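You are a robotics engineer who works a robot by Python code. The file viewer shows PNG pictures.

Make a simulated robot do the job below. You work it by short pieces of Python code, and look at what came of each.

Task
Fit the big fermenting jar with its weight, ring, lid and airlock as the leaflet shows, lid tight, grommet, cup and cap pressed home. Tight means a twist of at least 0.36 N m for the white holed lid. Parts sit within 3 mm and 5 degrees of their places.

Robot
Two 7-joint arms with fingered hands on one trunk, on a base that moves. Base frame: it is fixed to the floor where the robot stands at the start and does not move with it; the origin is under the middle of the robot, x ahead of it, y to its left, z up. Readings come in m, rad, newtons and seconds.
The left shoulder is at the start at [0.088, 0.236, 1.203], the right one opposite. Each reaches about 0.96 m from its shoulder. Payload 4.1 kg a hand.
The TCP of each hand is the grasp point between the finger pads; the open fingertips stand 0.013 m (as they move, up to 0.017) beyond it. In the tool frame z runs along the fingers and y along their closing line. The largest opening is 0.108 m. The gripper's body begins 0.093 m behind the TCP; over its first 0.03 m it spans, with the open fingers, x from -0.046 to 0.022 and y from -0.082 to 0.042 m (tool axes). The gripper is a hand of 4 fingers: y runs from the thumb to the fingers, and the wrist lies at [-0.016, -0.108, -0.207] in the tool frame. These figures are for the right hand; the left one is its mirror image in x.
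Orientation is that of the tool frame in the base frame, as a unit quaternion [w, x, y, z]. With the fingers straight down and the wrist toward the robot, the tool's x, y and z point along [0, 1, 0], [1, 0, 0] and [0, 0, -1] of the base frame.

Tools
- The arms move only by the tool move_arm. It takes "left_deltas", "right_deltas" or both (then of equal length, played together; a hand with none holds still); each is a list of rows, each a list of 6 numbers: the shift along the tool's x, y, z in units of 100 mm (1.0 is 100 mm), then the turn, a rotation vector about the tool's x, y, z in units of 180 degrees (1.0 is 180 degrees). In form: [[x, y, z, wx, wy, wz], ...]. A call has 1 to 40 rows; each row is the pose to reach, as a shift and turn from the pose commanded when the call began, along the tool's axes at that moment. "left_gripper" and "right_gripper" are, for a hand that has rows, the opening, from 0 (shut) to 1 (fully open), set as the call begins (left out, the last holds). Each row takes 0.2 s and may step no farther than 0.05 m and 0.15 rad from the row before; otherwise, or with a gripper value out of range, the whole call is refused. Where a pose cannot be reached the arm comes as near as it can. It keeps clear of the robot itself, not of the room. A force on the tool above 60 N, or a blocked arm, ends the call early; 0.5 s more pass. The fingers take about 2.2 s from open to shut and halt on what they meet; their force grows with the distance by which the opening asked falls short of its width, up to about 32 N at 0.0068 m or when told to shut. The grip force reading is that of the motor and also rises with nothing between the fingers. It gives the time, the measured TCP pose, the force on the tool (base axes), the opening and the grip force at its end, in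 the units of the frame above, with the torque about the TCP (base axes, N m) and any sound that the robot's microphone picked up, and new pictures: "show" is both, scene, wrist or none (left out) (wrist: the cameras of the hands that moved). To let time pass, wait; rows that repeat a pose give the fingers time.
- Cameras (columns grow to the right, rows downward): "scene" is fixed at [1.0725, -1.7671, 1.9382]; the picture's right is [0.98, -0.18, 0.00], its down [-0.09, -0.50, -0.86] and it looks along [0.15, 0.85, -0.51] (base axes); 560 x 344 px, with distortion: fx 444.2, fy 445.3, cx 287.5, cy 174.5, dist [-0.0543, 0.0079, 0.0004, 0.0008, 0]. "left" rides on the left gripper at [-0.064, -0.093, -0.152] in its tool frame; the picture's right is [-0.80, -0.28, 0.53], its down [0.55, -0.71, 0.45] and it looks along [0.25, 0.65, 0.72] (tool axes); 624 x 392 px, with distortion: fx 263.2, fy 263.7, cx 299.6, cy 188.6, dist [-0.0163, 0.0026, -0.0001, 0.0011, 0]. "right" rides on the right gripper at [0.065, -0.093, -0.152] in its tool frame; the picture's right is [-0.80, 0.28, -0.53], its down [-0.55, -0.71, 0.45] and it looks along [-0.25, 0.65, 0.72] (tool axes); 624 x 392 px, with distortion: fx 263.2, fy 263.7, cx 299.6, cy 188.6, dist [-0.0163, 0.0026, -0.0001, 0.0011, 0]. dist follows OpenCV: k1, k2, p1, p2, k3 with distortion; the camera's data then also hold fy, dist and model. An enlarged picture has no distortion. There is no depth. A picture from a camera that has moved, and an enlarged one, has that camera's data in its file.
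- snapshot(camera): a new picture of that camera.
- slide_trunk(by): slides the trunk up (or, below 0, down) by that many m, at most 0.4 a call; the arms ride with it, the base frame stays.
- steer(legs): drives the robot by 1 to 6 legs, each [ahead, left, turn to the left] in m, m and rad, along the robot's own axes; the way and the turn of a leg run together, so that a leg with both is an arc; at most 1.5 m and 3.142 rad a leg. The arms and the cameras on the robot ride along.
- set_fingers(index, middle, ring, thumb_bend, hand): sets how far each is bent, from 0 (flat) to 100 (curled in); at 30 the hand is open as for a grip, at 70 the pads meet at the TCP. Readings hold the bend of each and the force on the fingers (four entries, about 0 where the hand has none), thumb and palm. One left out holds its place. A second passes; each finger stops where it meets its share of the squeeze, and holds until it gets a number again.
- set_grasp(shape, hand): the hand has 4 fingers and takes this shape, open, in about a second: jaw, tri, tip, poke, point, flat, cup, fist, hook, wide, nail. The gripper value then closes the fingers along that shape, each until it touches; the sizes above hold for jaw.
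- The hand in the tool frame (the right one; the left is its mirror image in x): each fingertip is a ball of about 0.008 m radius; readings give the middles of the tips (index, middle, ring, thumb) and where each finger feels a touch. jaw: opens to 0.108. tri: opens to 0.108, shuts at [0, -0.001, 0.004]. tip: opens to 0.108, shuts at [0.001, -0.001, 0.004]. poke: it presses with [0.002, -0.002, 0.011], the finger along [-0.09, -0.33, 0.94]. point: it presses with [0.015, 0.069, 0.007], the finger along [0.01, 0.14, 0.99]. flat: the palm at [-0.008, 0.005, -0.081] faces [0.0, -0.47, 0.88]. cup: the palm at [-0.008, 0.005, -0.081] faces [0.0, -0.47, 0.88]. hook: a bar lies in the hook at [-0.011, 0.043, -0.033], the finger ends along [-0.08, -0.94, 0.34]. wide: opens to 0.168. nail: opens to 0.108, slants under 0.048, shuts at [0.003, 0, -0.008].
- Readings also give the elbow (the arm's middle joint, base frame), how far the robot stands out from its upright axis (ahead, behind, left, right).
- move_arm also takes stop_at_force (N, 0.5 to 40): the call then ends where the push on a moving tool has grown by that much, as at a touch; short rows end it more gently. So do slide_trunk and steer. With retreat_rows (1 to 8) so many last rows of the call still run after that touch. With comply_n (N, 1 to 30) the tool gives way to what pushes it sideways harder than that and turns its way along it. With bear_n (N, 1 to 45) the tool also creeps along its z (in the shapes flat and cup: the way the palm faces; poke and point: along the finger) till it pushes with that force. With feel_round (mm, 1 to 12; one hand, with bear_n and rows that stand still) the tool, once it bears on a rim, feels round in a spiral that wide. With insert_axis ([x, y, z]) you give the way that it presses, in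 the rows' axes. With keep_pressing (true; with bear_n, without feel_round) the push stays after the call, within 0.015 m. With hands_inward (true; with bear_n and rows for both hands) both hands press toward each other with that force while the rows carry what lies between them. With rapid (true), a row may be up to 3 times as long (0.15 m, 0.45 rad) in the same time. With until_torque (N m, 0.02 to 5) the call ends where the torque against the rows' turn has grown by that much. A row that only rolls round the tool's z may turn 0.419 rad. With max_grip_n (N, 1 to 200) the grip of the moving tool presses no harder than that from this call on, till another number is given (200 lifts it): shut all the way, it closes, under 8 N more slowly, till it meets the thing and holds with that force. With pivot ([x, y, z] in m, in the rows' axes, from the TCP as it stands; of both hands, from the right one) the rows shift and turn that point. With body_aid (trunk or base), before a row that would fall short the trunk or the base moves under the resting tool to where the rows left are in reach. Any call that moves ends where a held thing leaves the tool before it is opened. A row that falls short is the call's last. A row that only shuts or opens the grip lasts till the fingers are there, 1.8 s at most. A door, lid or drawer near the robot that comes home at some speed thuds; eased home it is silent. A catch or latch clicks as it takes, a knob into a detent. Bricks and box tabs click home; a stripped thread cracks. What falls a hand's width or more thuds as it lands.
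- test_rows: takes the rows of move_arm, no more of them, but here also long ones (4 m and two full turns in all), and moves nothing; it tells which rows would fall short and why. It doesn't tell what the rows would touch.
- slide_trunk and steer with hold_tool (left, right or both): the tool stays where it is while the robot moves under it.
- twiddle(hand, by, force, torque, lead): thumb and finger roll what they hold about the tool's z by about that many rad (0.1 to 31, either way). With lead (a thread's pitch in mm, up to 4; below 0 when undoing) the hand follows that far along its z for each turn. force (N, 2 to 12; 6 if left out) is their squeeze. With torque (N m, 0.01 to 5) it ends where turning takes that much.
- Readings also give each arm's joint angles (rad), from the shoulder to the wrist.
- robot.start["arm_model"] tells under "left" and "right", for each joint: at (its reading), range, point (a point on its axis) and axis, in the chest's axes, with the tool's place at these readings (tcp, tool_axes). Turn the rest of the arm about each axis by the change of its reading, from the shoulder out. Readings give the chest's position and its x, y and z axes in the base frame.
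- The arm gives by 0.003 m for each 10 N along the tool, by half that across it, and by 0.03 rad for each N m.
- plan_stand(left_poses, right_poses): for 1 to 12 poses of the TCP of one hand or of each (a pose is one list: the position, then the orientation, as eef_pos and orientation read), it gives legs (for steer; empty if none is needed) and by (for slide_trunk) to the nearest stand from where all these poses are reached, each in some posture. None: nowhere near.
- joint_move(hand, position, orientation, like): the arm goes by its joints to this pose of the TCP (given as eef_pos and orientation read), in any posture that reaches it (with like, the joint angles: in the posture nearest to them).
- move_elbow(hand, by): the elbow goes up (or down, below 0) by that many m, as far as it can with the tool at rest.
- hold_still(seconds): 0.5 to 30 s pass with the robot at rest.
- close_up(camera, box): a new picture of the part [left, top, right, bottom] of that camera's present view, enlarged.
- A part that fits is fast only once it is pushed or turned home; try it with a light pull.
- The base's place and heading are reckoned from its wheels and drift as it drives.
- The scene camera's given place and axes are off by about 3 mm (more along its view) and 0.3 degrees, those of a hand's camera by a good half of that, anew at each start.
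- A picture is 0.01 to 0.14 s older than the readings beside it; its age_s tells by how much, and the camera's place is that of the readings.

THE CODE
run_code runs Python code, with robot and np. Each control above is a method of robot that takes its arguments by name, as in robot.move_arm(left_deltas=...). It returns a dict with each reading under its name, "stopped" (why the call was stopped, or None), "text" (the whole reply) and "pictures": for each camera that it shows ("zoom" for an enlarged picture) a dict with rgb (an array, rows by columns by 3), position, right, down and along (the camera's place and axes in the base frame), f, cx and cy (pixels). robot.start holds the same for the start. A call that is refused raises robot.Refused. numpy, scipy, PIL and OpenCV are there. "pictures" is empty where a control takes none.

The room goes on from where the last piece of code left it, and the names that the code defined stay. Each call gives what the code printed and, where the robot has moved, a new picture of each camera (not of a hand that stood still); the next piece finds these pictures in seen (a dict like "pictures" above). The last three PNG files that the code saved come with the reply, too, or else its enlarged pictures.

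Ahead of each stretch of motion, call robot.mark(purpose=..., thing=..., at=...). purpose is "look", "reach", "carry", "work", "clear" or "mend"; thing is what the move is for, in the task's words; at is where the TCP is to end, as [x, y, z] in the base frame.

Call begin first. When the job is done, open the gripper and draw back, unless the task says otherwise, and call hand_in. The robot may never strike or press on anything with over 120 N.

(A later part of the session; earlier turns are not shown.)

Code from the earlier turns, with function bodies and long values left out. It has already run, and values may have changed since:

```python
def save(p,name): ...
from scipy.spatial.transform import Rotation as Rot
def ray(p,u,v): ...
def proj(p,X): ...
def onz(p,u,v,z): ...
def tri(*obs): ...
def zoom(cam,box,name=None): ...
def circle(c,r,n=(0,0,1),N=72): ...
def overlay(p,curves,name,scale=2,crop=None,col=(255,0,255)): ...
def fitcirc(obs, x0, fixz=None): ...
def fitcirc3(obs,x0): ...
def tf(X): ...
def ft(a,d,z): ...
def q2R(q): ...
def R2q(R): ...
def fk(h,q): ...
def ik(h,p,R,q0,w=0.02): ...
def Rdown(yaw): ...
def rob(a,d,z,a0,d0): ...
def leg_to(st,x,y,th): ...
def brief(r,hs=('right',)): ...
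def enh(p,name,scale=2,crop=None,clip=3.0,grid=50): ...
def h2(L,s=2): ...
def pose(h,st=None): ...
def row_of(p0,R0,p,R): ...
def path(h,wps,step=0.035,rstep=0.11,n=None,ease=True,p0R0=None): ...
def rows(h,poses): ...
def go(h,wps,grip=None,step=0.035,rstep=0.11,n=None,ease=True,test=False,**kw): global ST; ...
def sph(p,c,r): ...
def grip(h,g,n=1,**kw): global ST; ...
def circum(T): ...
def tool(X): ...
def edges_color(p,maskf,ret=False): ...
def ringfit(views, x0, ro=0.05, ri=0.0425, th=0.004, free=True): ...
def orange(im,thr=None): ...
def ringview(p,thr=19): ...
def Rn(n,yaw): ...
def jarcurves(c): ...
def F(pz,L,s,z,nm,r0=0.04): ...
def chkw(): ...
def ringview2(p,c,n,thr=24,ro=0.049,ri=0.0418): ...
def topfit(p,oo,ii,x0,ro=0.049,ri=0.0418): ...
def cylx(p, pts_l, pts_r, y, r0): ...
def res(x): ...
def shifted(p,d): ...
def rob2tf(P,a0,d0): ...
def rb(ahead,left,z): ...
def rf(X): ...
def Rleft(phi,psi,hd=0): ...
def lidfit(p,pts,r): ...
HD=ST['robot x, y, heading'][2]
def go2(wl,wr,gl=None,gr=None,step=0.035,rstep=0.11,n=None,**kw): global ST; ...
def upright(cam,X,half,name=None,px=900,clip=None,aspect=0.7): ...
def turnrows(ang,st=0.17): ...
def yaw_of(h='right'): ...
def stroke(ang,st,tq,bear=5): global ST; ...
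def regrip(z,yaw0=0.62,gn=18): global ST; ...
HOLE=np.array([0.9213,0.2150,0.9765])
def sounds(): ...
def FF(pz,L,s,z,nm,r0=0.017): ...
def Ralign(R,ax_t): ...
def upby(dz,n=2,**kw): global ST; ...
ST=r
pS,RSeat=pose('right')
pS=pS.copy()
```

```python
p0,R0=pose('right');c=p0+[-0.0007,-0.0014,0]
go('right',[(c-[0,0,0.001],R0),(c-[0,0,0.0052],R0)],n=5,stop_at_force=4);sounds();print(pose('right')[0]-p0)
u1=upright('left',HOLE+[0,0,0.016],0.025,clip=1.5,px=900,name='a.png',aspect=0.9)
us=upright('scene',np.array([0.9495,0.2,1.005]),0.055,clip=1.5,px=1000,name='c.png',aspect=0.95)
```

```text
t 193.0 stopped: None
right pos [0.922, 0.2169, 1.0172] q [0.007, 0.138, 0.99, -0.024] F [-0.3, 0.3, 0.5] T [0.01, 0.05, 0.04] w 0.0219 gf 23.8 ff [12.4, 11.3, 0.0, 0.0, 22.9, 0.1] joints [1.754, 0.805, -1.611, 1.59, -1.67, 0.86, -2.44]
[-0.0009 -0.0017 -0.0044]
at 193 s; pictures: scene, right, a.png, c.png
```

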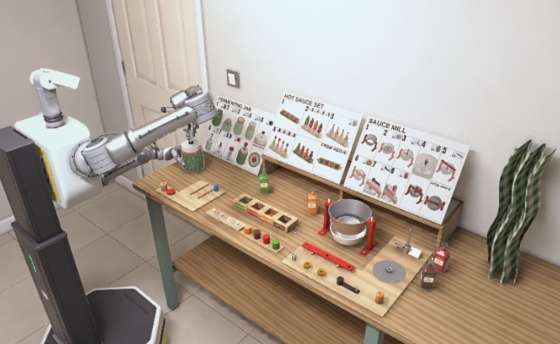

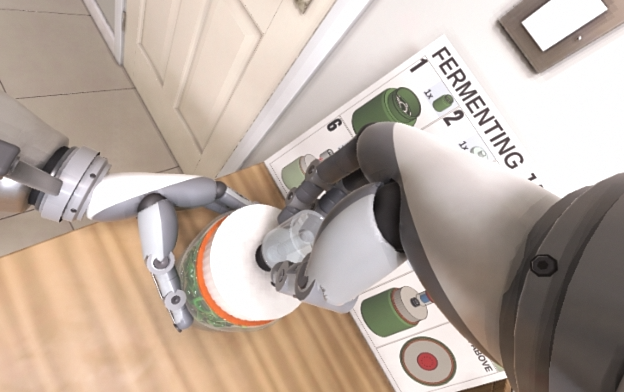

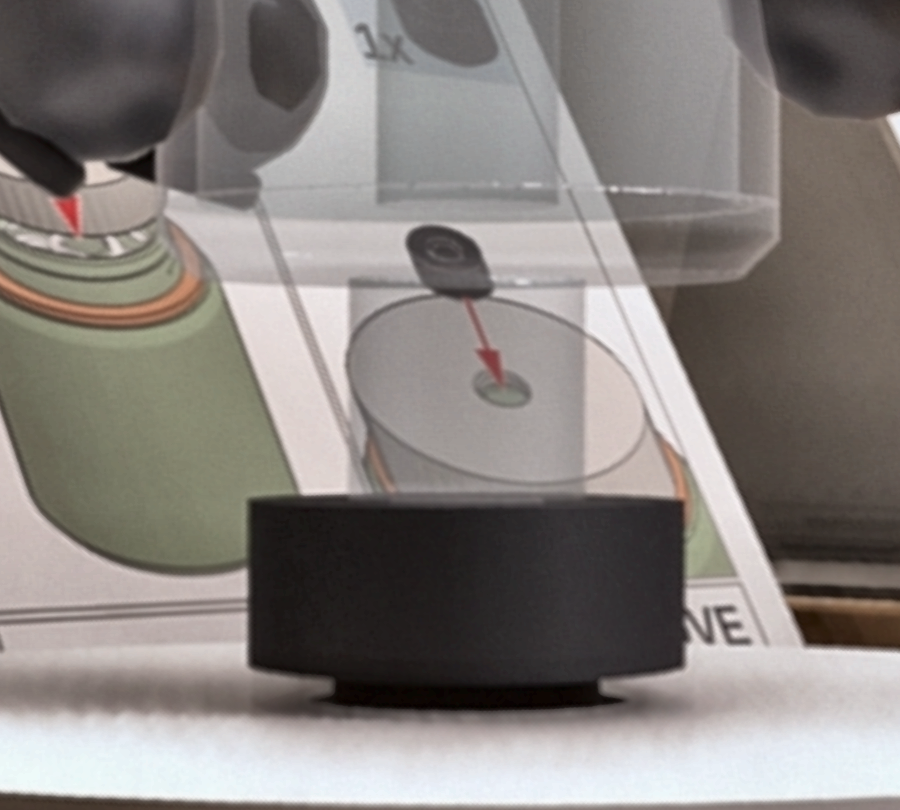

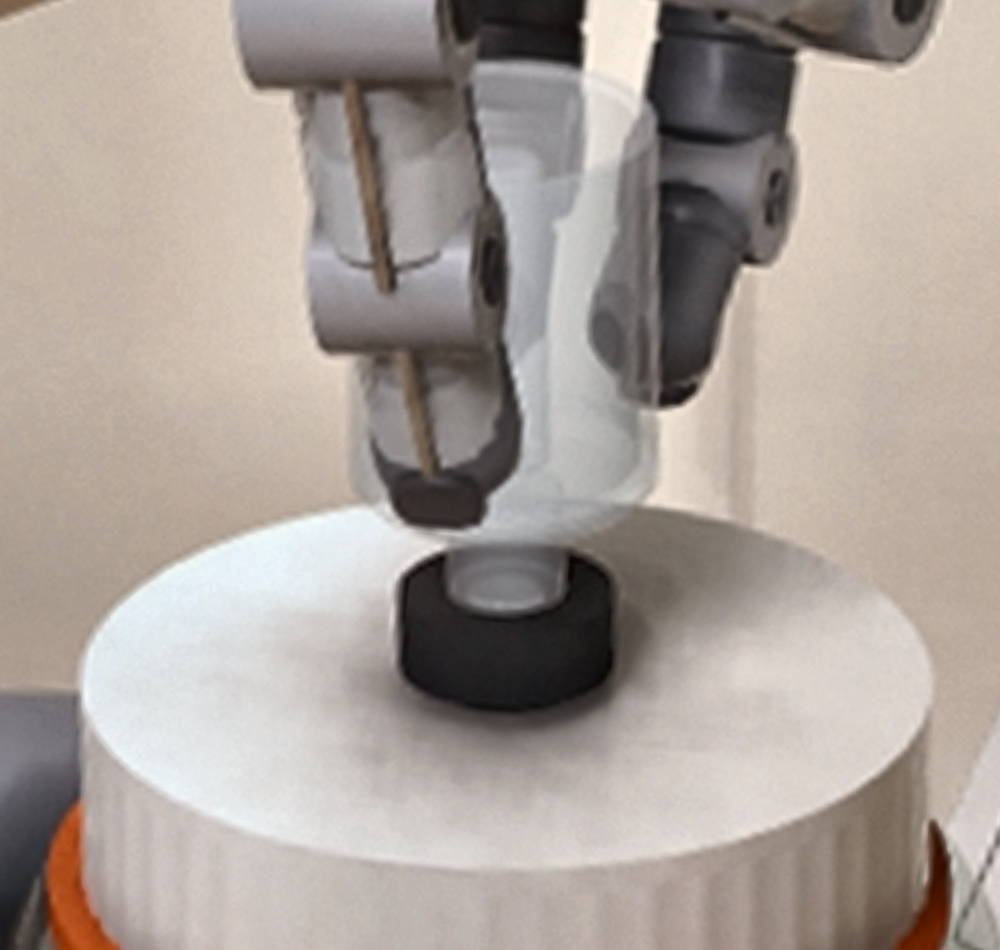

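```python
upby(-0.003,n=3,hold=2)
u1=upright('left',HOLE+[0,0,0.016],0.025,clip=1.5,px=900,name='a.png',aspect=0.9)
upby(-0.006,n=5,hold=2)
u1=upright('left',HOLE+[0,0,0.016],0.025,clip=1.5,px=900,name='b.png',aspect=0.9)
```

```text
t 194.5 stopped: None
right pos [0.9216, 0.2167, 1.0152] q [0.006, 0.139, 0.99, -0.022] F [0.5, 0.1, 3.7] T [-0.04, -0.02, 0.0] w 0.0219 gf 24.2 ff [12.2, 12.0, 0.0, 0.0, 23.6, 0.1] joints [1.752, 0.803, -1.611, 1.592, -1.674, 0.859, -2.436]
>> left_mean force: [-1.39, 0.35, 0.02]
>> right_mean force: [0.17, -0.17, 3.35]
t 196.4 stopped: None
right pos [0.9217, 0.2169, 1.0142] q [0.007, 0.139, 0.99, -0.023] F [2.0, -1.1, 11.0] T [-0.05, -0.02, -0.03] w 0.0216 gf 23.8 ff [12.2, 14.2, 0.0, 0.0, 25.5, 0.0] joints [1.749, 0.801, -1.611, 1.588, -1.679, 0.855, -2.435]
>> left_mean force: [-1.3, 1.6, -0.25]
>> right_mean force: [1.73, -1.55, 12.32]
at 196 s; pictures: scene, a.png, b.png
```

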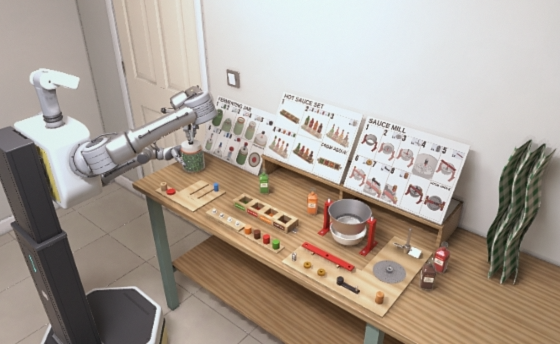

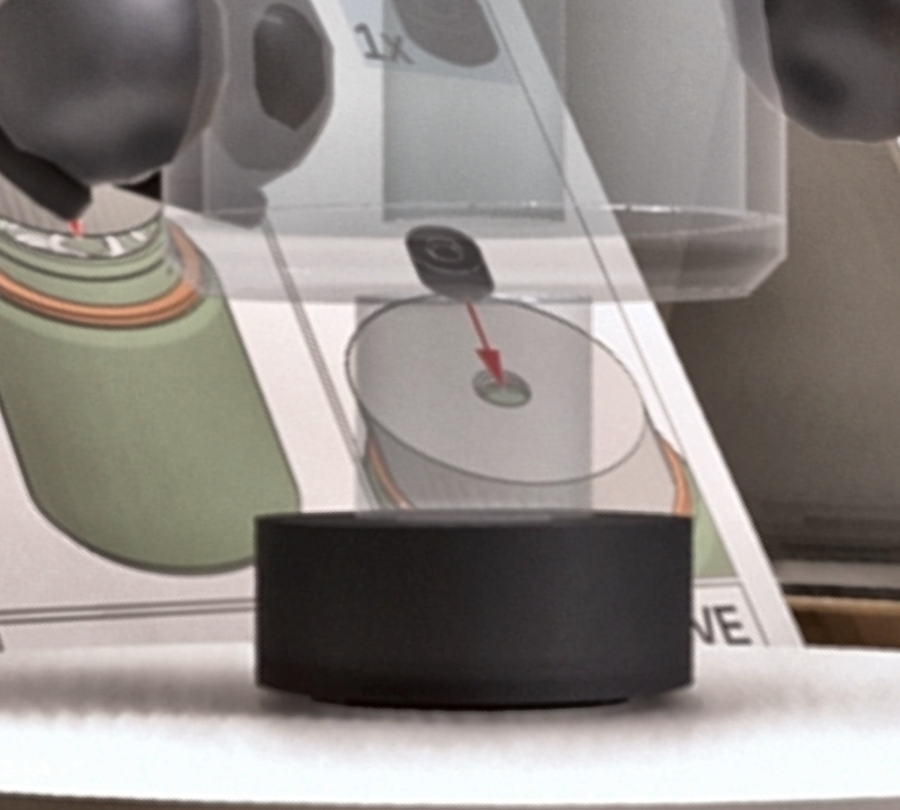

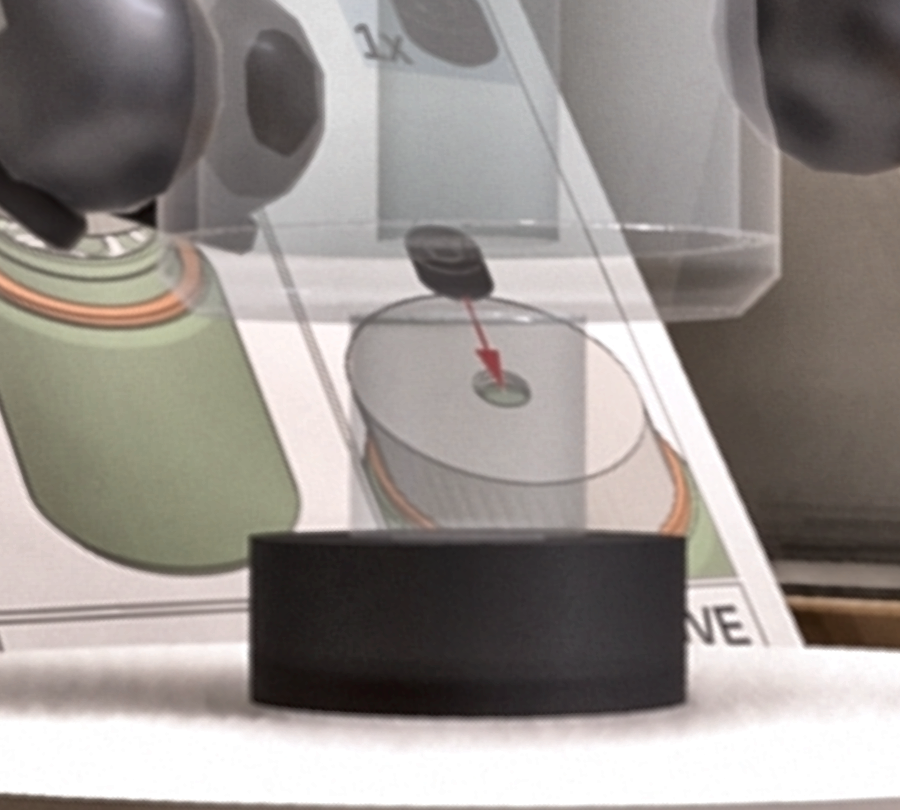

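```python
print(ST['text'][-700:])
ST=robot.move_arm(right_deltas=[[0,0,0,0,0,0]]*8,bear_n=28,max_grip_n=200);brief(ST);sounds();print(ST['text'][-300:])
u1=upright('left',HOLE+[0,0,0.016],0.025,clip=1.5,px=900,name='b.png',aspect=0.9)
```

```text
s: [12.2, 14.2, 0.0, 0.0, 25.5, 0.0]
right_fingertips: [[0.0099, 0.0174, 0.0029], [-0.0101, 0.0169, 0.0039], [-0.0288, -0.004, -0.0707], [-0.0005, -0.0226, 0.0032]]
right_touch: [[0.0076, 0.0128, 0.0046], [-0.0072, 0.0127, 0.0062], -, [-0.0009, -0.018, 0.0017]]
right_joint angles: [1.749, 0.801, -1.611, 1.588, -1.679, 0.855, -2.435]
right_elbow: [1.0079, -0.1872, 1.3159]
right joints allow a turn about the tool's z of: [3.142, -0.175]
trunk travel left (down, up): [-0.694, 0.246]
robot x, y, heading: [0.4449, -0.2136, 0.738]
stands out: [0.716, 0.289, 0.38, 0.442]
chest position: [0.4451, -0.2089, 1.1884]
chest axes: [[0.7402, 0.6724, -0.003], [-0.6724, 0.7402, 0.0001], [0.0023, 0.002, 1.0]]
t 198.5 stopped: None
right pos [0.9232, 0.2179, 1.0127] q [0.006, 0.139, 0.99, -0.019] F [0.2, -2.7, 27.9] T [-0.06, 0.0, -0.02] w 0.0221 gf 32.2 ff [15.7, 15.2, 0.1, 0.0, 34.7, 0.0] joints [1.744, 0.799, -1.611, 1.587, -1.686, 0.848, -2.435]
>> left_mean force: [0.64, 3.53, -0.05]
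>> right_mean force: [1.03, -2.38, 25.63]
 about the tool's z of: [6.283, -0.175]
trunk travel left (down, up): [-0.694, 0.246]
robot x, y, heading: [0.4449, -0.2135, 0.738]
stands out: [0.716, 0.289, 0.38, 0.442]
chest position: [0.4436, -0.2091, 1.1876]
chest axes: [[0.7402, 0.6724, -0.0018], [-0.6724, 0.7402, 0.0], [0.0013, 0.0012, 1.0]]
at 198 s; pictures: scene, b.png
```

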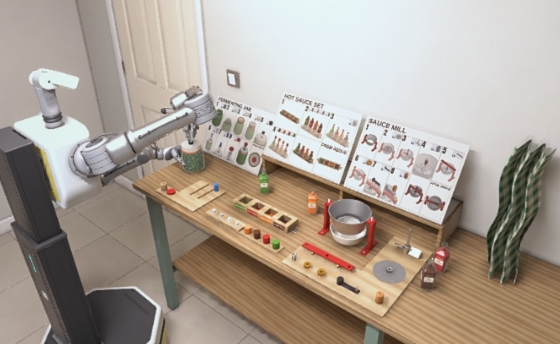

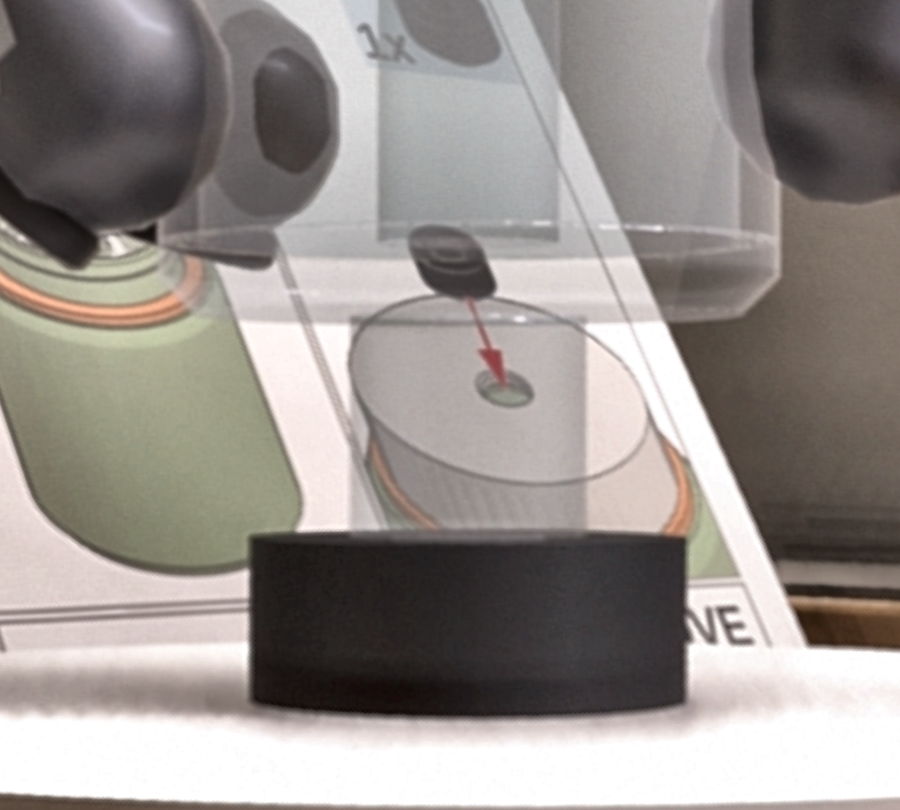

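```python
ST=robot.move_arm(right_deltas=[[0,0,0,0,0,0]]*10,bear_n=1.5);brief(ST);sounds()
u1=upright('left',HOLE+[0,0,0.016],0.025,clip=1.5,px=900,name='a.png',aspect=0.9)
```

```text
t 201.0 stopped: None
right pos [0.9237, 0.2168, 1.0143] q [0.008, 0.14, 0.99, -0.023] F [2.2, 0.3, 2.5] T [0.06, -0.08, 0.0] w 0.0204 gf 32.6 ff [17.8, 21.2, 0.1, 0.0, 30.8, 0.0] joints [1.747, 0.803, -1.607, 1.59, -1.679, 0.86, -2.438]
>> left_mean force: [-1.35, 1.04, 0.3]
>> right_mean force: [0.07, 0.0, 4.46]
at 201 s; pictures: scene, a.png
```

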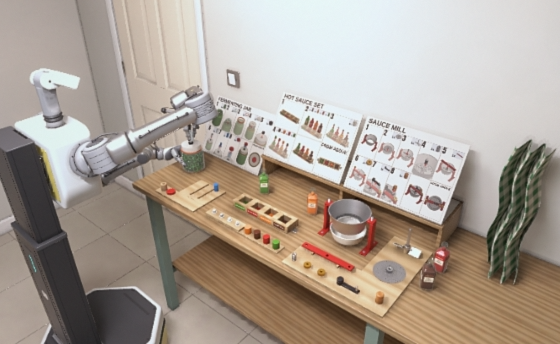

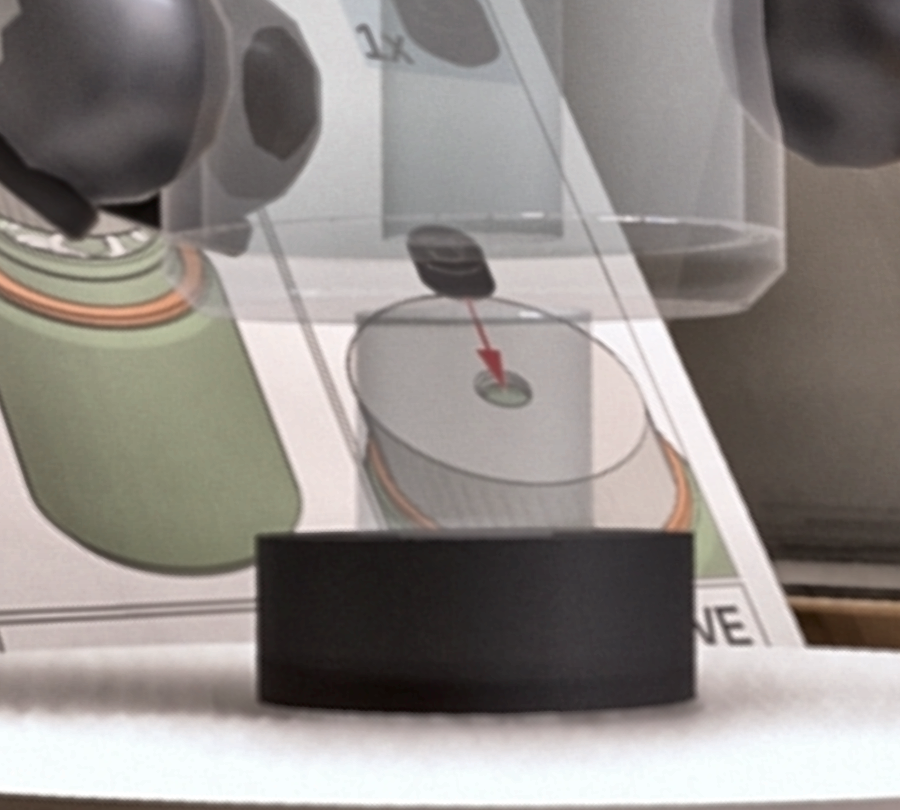

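```python
upby(0.0028,n=3,hold=3)
u1=upright('left',HOLE+[0,0,0.016],0.025,clip=1.5,px=900,name='a.png',aspect=0.9)
u2=upright('left',HOLE+[0,0,0.0],0.06,clip=1.5,px=1200,name='b.png',aspect=0.6)
```

```text
t 202.7 stopped: None
right pos [0.9224, 0.2167, 1.0167] q [0.007, 0.139, 0.99, -0.024] F [1.6, 0.2, 0.3] T [0.0, -0.05, -0.02] w 0.0214 gf 31.6 ff [15.6, 15.0, 0.0, 0.0, 29.6, 0.0] joints [1.752, 0.803, -1.606, 1.59, -1.674, 0.864, -2.438]
>> left_mean force: [-1.72, 0.42, 0.0]
>> right_mean force: [0.48, -0.23, -0.09]
at 203 s; pictures: scene, a.png, b.png
```

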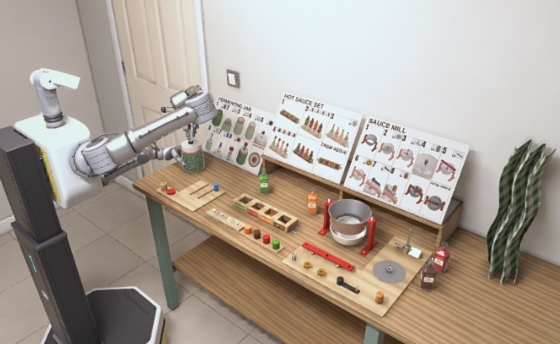

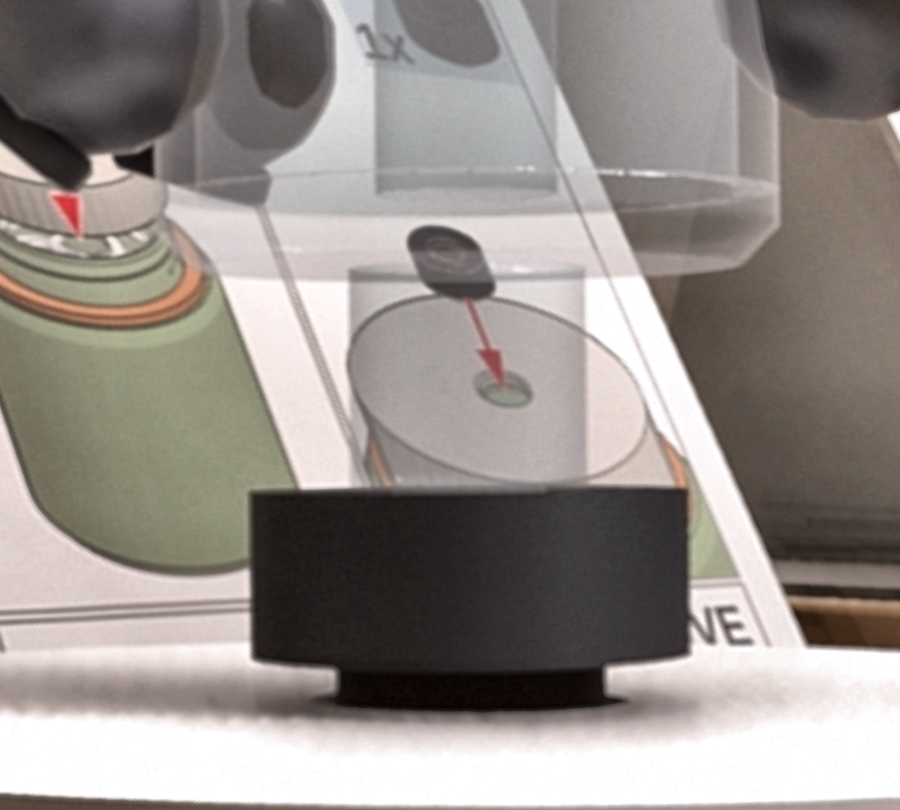

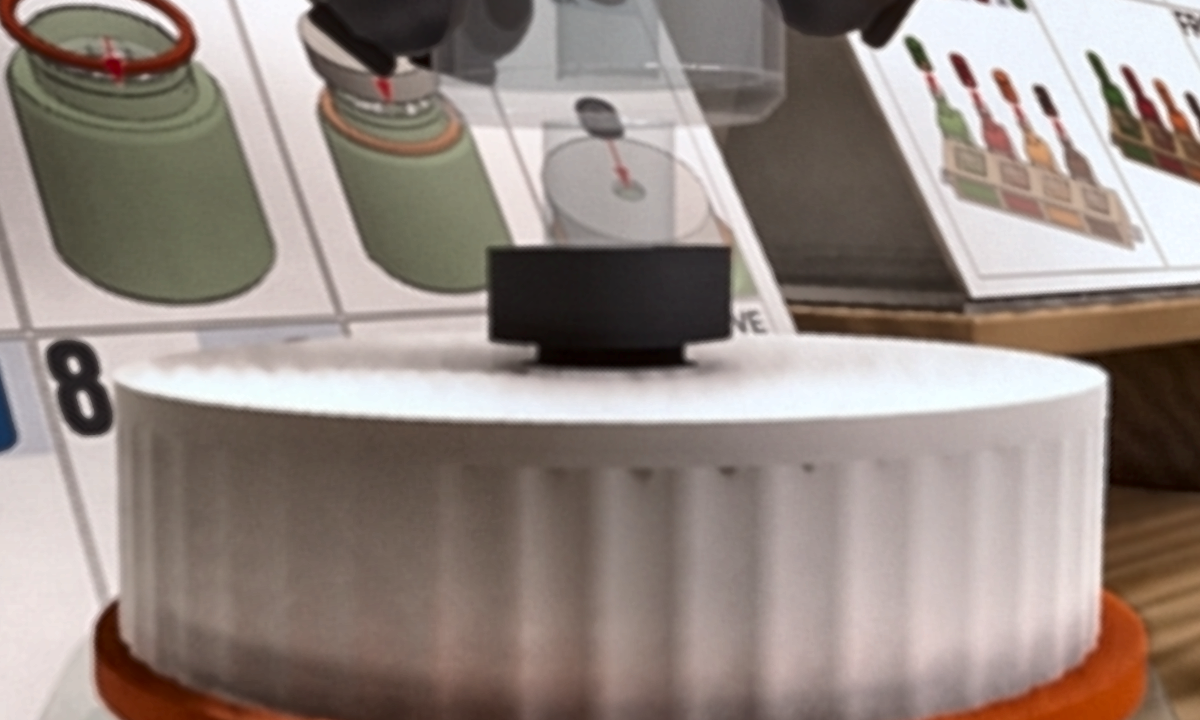

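```python
p0,R0=pose('right');pv=p0+[0,0,-0.044];Rc=Rot.from_rotvec([0,-0.012,0]).as_matrix();R1=Rc@R0;p1=pv+Rc@(p0-pv)
pl=path('right',[(p1+[0,0,0.032],R1)],n=4)+path('right',[(p1+[-0.0003,-0.0006,0.0045],R1)],n=5,p0R0=(p1+[0,0,0.032],R1))
ST=robot.move_arm(right_deltas=rows('right',pl));brief(ST);sounds()
u1=upright('left',HOLE+[0,0,0.03],0.04,clip=1.5,px=1000,name='a.png',aspect=1.0)
us=upright('scene',np.array([0.9495,0.2,1.005]),0.055,clip=1.5,px=1000,name='c.png',aspect=0.95)
```

```text
t 205.0 stopped: None
right pos [0.9215, 0.2166, 1.0215] q [0.015, 0.139, 0.99, -0.02] F [0.1, 0.2, 0.1] T [-0.01, -0.01, -0.01] w 0.0214 gf 32.1 ff [15.5, 14.6, 0.1, 0.0, 29.6, 0.0] joints [1.759, 0.808, -1.6, 1.607, -1.696, 0.876, -2.421]
at 205 s; pictures: scene, right, a.png, c.png
```

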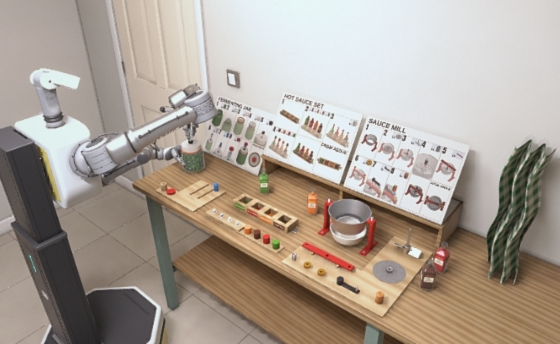

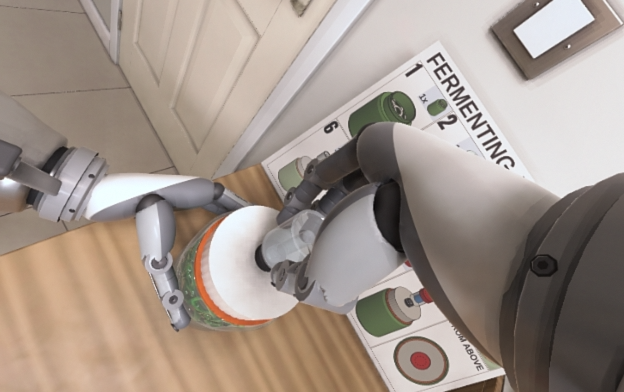

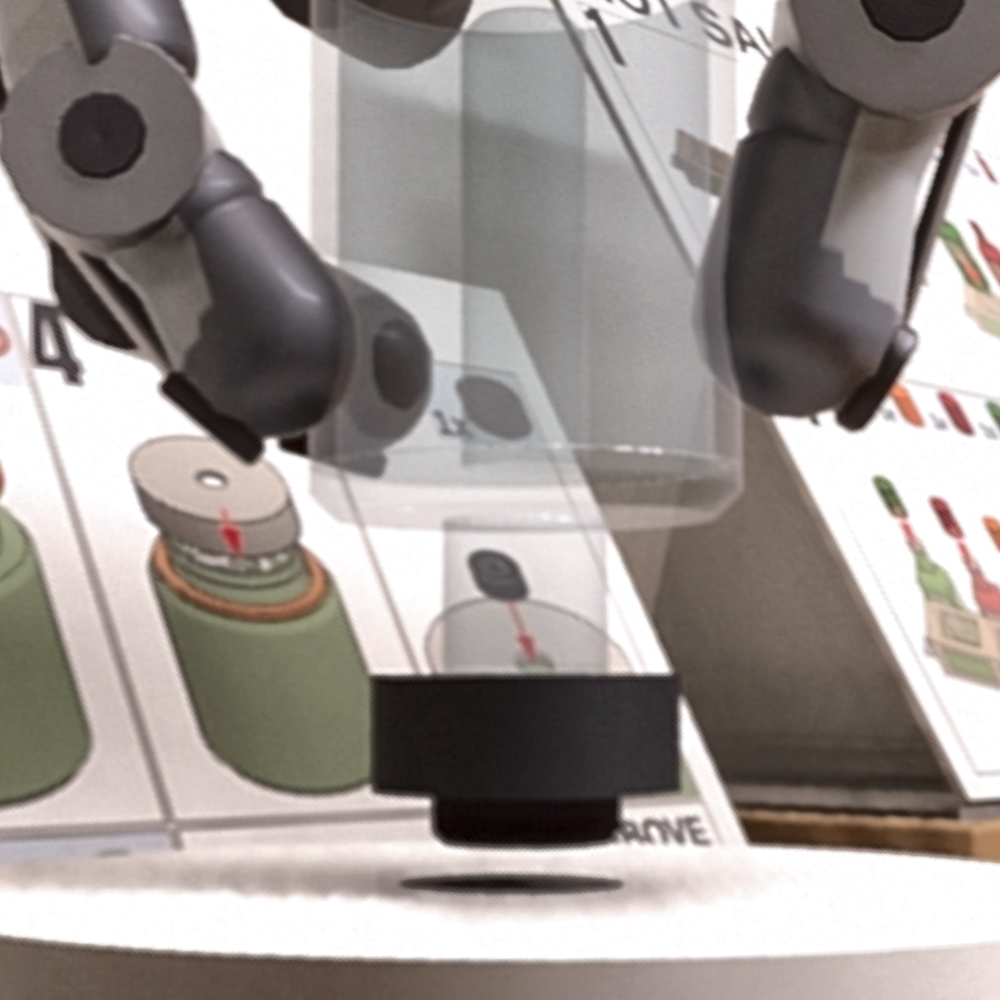

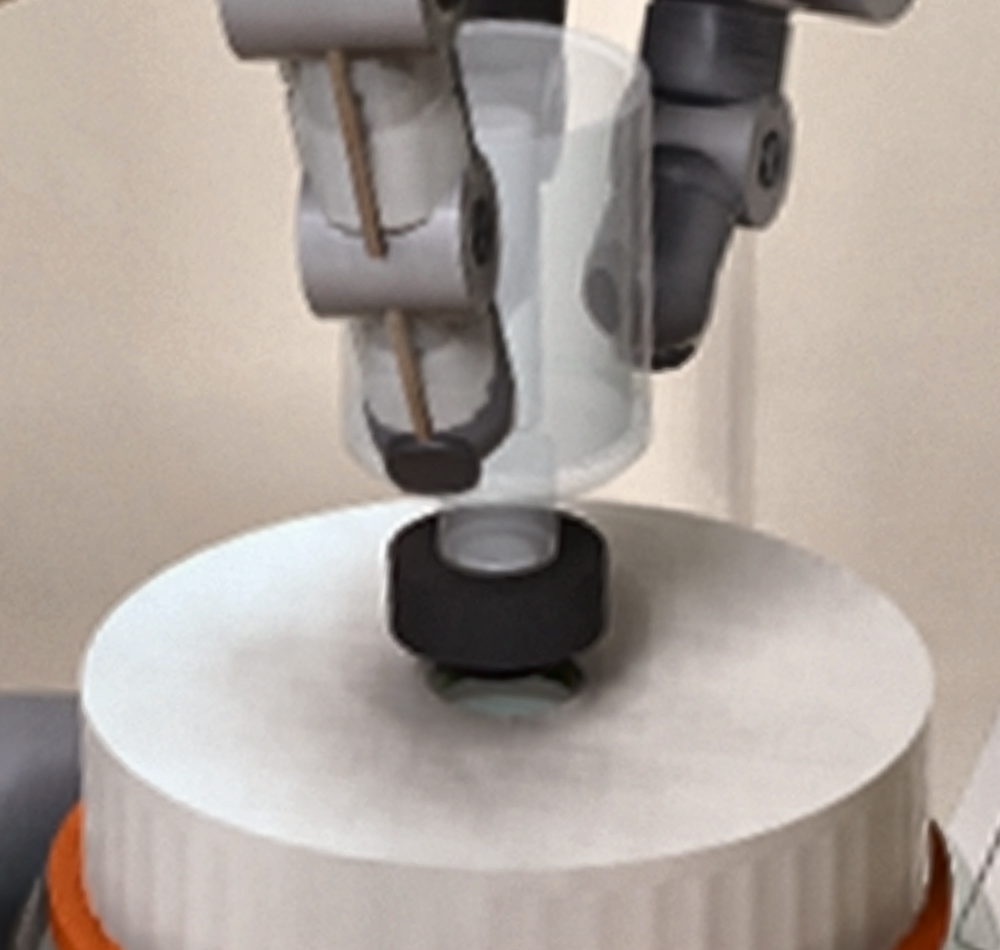

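```python
p0,R0=pose('right');c=p0+[0.0008,0.0008,0]
go('right',[(c-[0,0,0.001],R0),(c-[0,0,0.0064],R0)],n=6,stop_at_force=3);sounds();print(pose('right')[0]-p0)
u1=upright('left',HOLE+[0,0,0.016],0.025,clip=1.5,px=900,name='a.png',aspect=0.9)
us=upright('scene',np.array([0.9495,0.2,1.005]),0.055,clip=1.5,px=1000,name='c.png',aspect=0.95)
```

```text
t 206.7 stopped: None
right pos [0.9224, 0.2182, 1.0159] q [0.015, 0.139, 0.99, -0.02] F [0.0, -0.1, 2.4] T [0.01, 0.0, -0.01] w 0.0214 gf 32.6 ff [15.5, 15.2, 0.0, 0.0, 29.9, 0.0] joints [1.751, 0.803, -1.602, 1.604, -1.707, 0.869, -2.416]
[ 0.0009  0.0016 -0.0056]
at 207 s; pictures: scene, right, a.png, c.png
```

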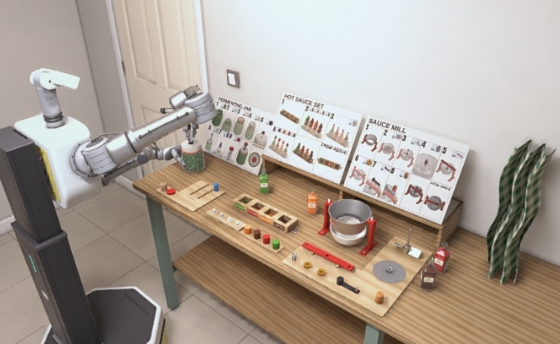

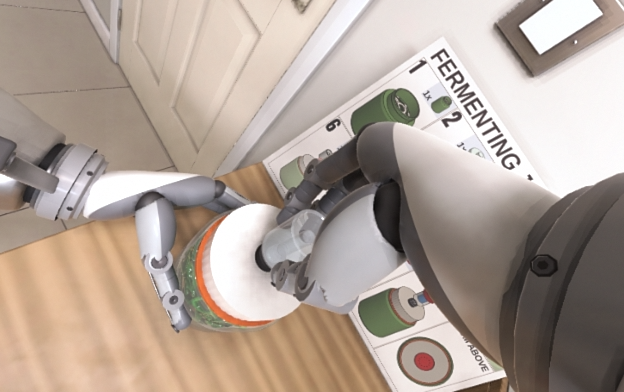

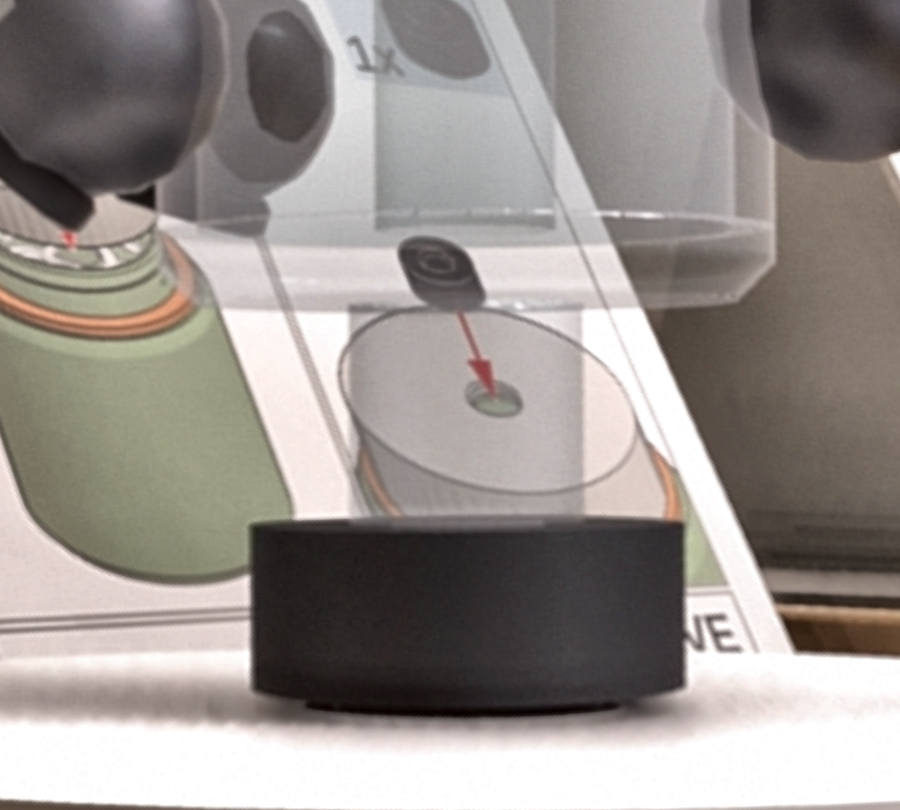

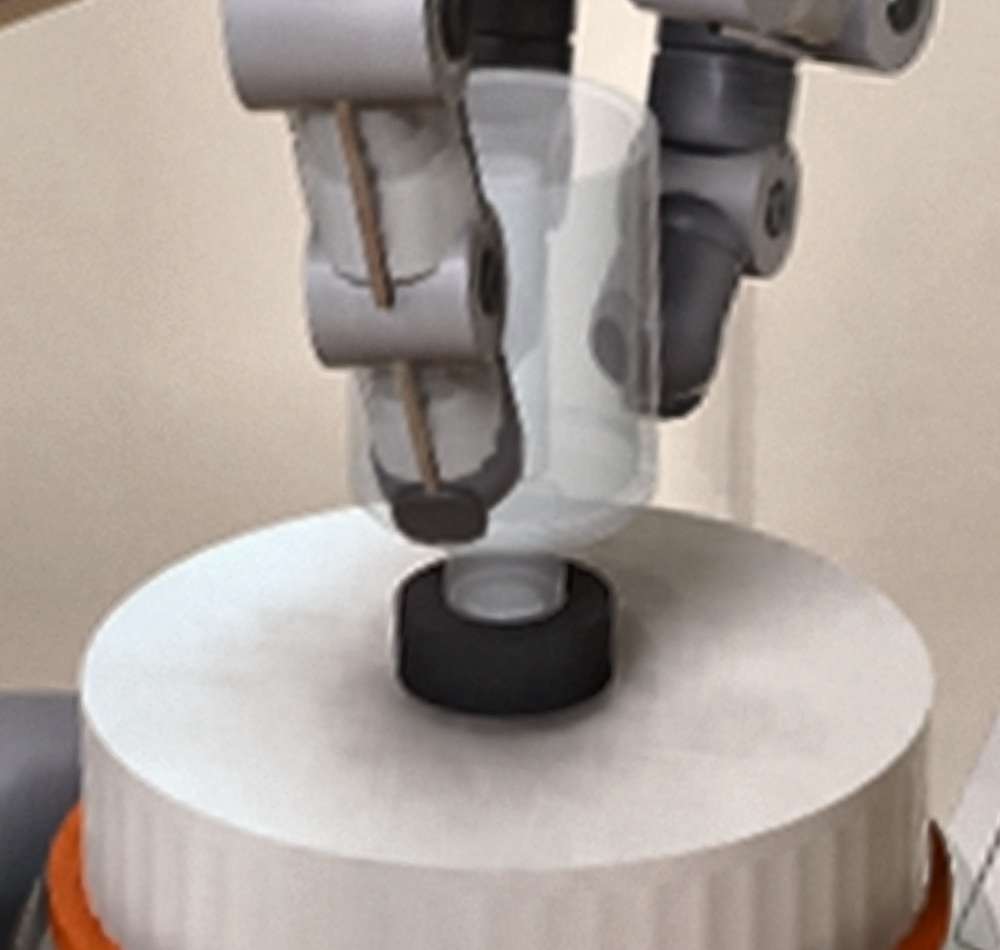

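```python
p0,R0=pose('right');AXS=np.array([0.9208,0.2160])
RP=Rdown(HD+0.55)
nail=np.array([0.0095,0.0112,0.0])
pP=np.r_[AXS,1.059]-RP@nail
rw=[[0,0,0,0,0,0]]*3+rows('right',path('right',[(p0+[0,0,0.036],R0),(pP,RP)],n=6))
ST=robot.move_arm(right_deltas=rw,right_gripper=0.5);brief(ST);sounds()
ST=robot.set_fingers(index=70,hand='right');brief(ST);sounds();print(ST['right_fingertips'])
u1=upright('left',HOLE+[0,0,0.038],0.045,clip=1.5,px=900,name='a.png',aspect=1.15)
us=upright('scene',np.array([0.9495,0.2,1.025]),0.06,clip=1.5,px=1000,name='c.png',aspect=0.95)
av=zoom('right',[215,180,345,305]);enh(av,'b.png',clip=2)
```

```text
t 210.2 stopped: None
right pos [0.9258, 0.2021, 1.0575] q [0.0, 0.141, 0.99, -0.001] F [0.6, 0.0, 0.1] T [-0.03, 0.04, 0.0] w 0.0543 gf 0.0 ff [0.0, 0.0, 0.0, 0.0, 0.1, 0.1] joints [1.773, 0.892, -1.557, 1.655, -1.649, 0.883, -2.449]
t 211.5 stopped: None
right pos [0.9255, 0.2023, 1.0576] q [0.001, 0.141, 0.99, -0.002] F [-0.2, -0.2, 0.9] T [0.01, 0.0, -0.02] w 0.0292 gf 0.0 ff [0.0, 0.0, 0.0, 0.0, 0.1, 0.0] joints [1.775, 0.89, -1.557, 1.653, -1.649, 0.885, -2.449]
>> left_mean force: [-1.49, 1.12, 0.32]
>> right_mean force: [-0.06, 0.08, 0.13]
[[0.0089, 0.0072, 0.0044], [-0.0093, 0.0352, 0.0037], [-0.0271, -0.0081, -0.0604], [-0.0028, -0.0345, 0.0027]]
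at 211 s; pictures: scene, right, a.png, c.png, b.png
```

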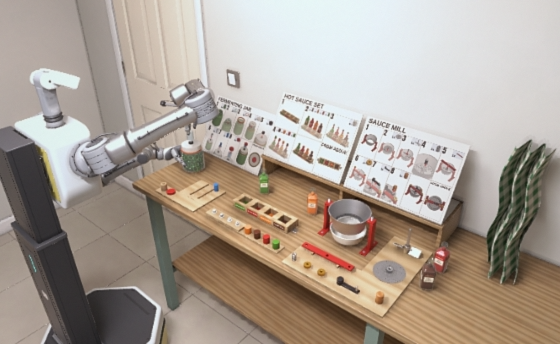

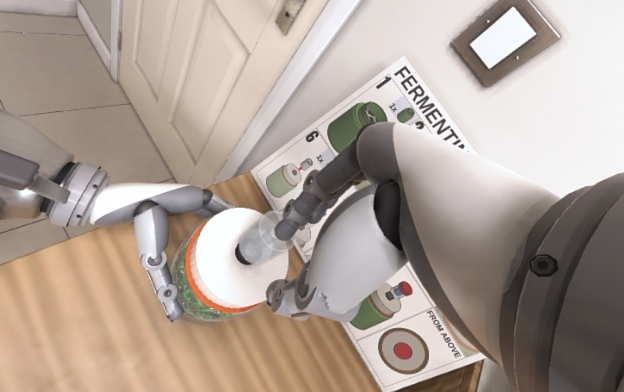

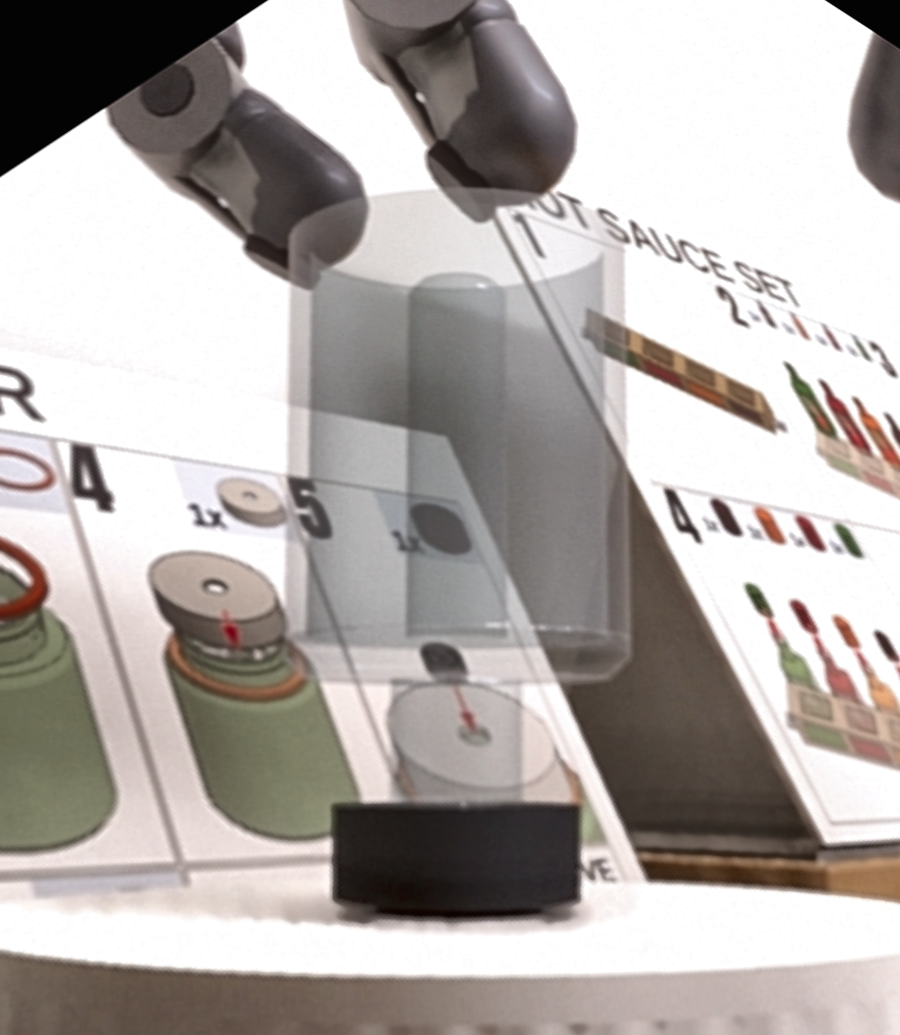

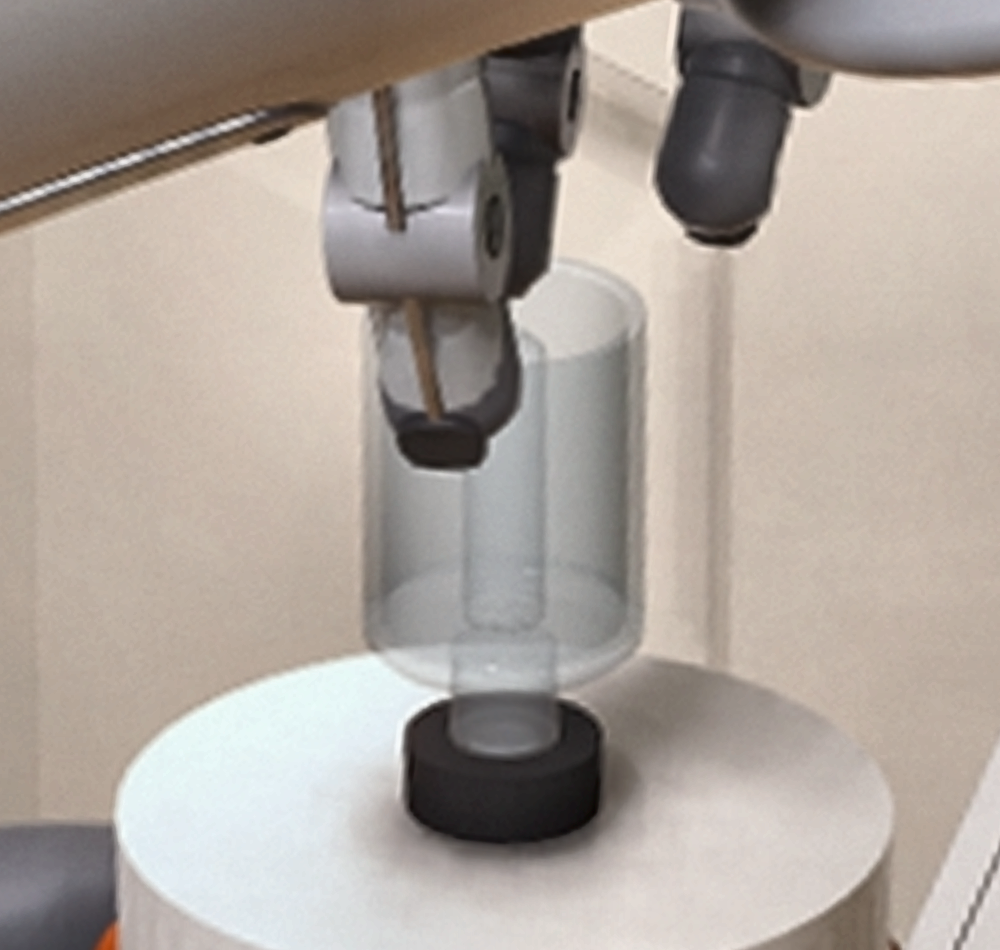

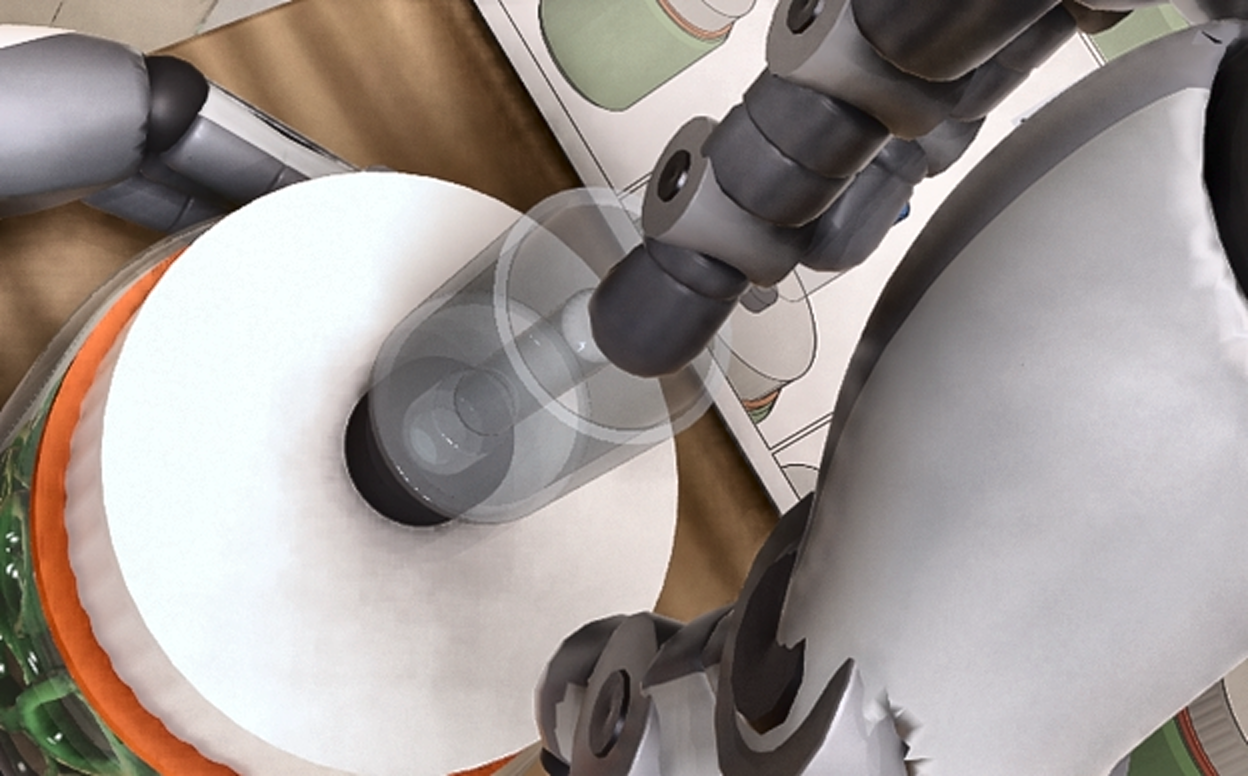

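```python
p0,R0=pose('right');r0=row_of(p0,R0,p0+[0.0008,0.002,-0.002],R0)
ST=robot.move_arm(right_deltas=[r0]*2);brief(ST)
u0=upright('left',HOLE+[0,0,0.038],0.045,clip=1.5,px=900,name='b.png',aspect=1.15)
ST=robot.move_arm(right_deltas=[[0,0,0,0,0,0]]*8,bear_n=16);brief(ST);sounds();print(ST['right_fingertips'])
u1=upright('left',HOLE+[0,0,0.038],0.045,clip=1.5,px=900,name='a.png',aspect=1.15)
```

```text
t 212.4 stopped: None
right pos [0.9274, 0.2029, 1.055] q [0.001, 0.141, 0.99, -0.002] F [0.9, -0.2, 0.5] T [-0.01, 0.01, 0.04] w 0.0292 gf 0.0 ff [0.0, 0.0, 0.2, 0.0, 0.0, 0.0] joints [1.772, 0.885, -1.557, 1.644, -1.649, 0.881, -2.452]
t 214.5 stopped: None
right pos [0.9268, 0.2055, 1.0495] q [-0.001, 0.142, 0.99, 0.003] F [0.6, -0.7, 17.4] T [0.12, 0.05, -0.01] w 0.0275 gf 8.4 ff [16.9, 0.1, 0.0, 0.0, 0.0, 0.0] joints [1.756, 0.88, -1.559, 1.648, -1.672, 0.864, -2.438]
>> left_mean force: [-0.38, 2.25, 0.16]
>> right_mean force: [0.41, -0.09, 12.66]
[[0.0078, 0.0067, 0.0043], [-0.0093, 0.0352, 0.0037], [-0.0271, -0.0081, -0.0604], [-0.0028, -0.0345, 0.0027]]
at 214 s; pictures: scene, right, b.png, a.png
```

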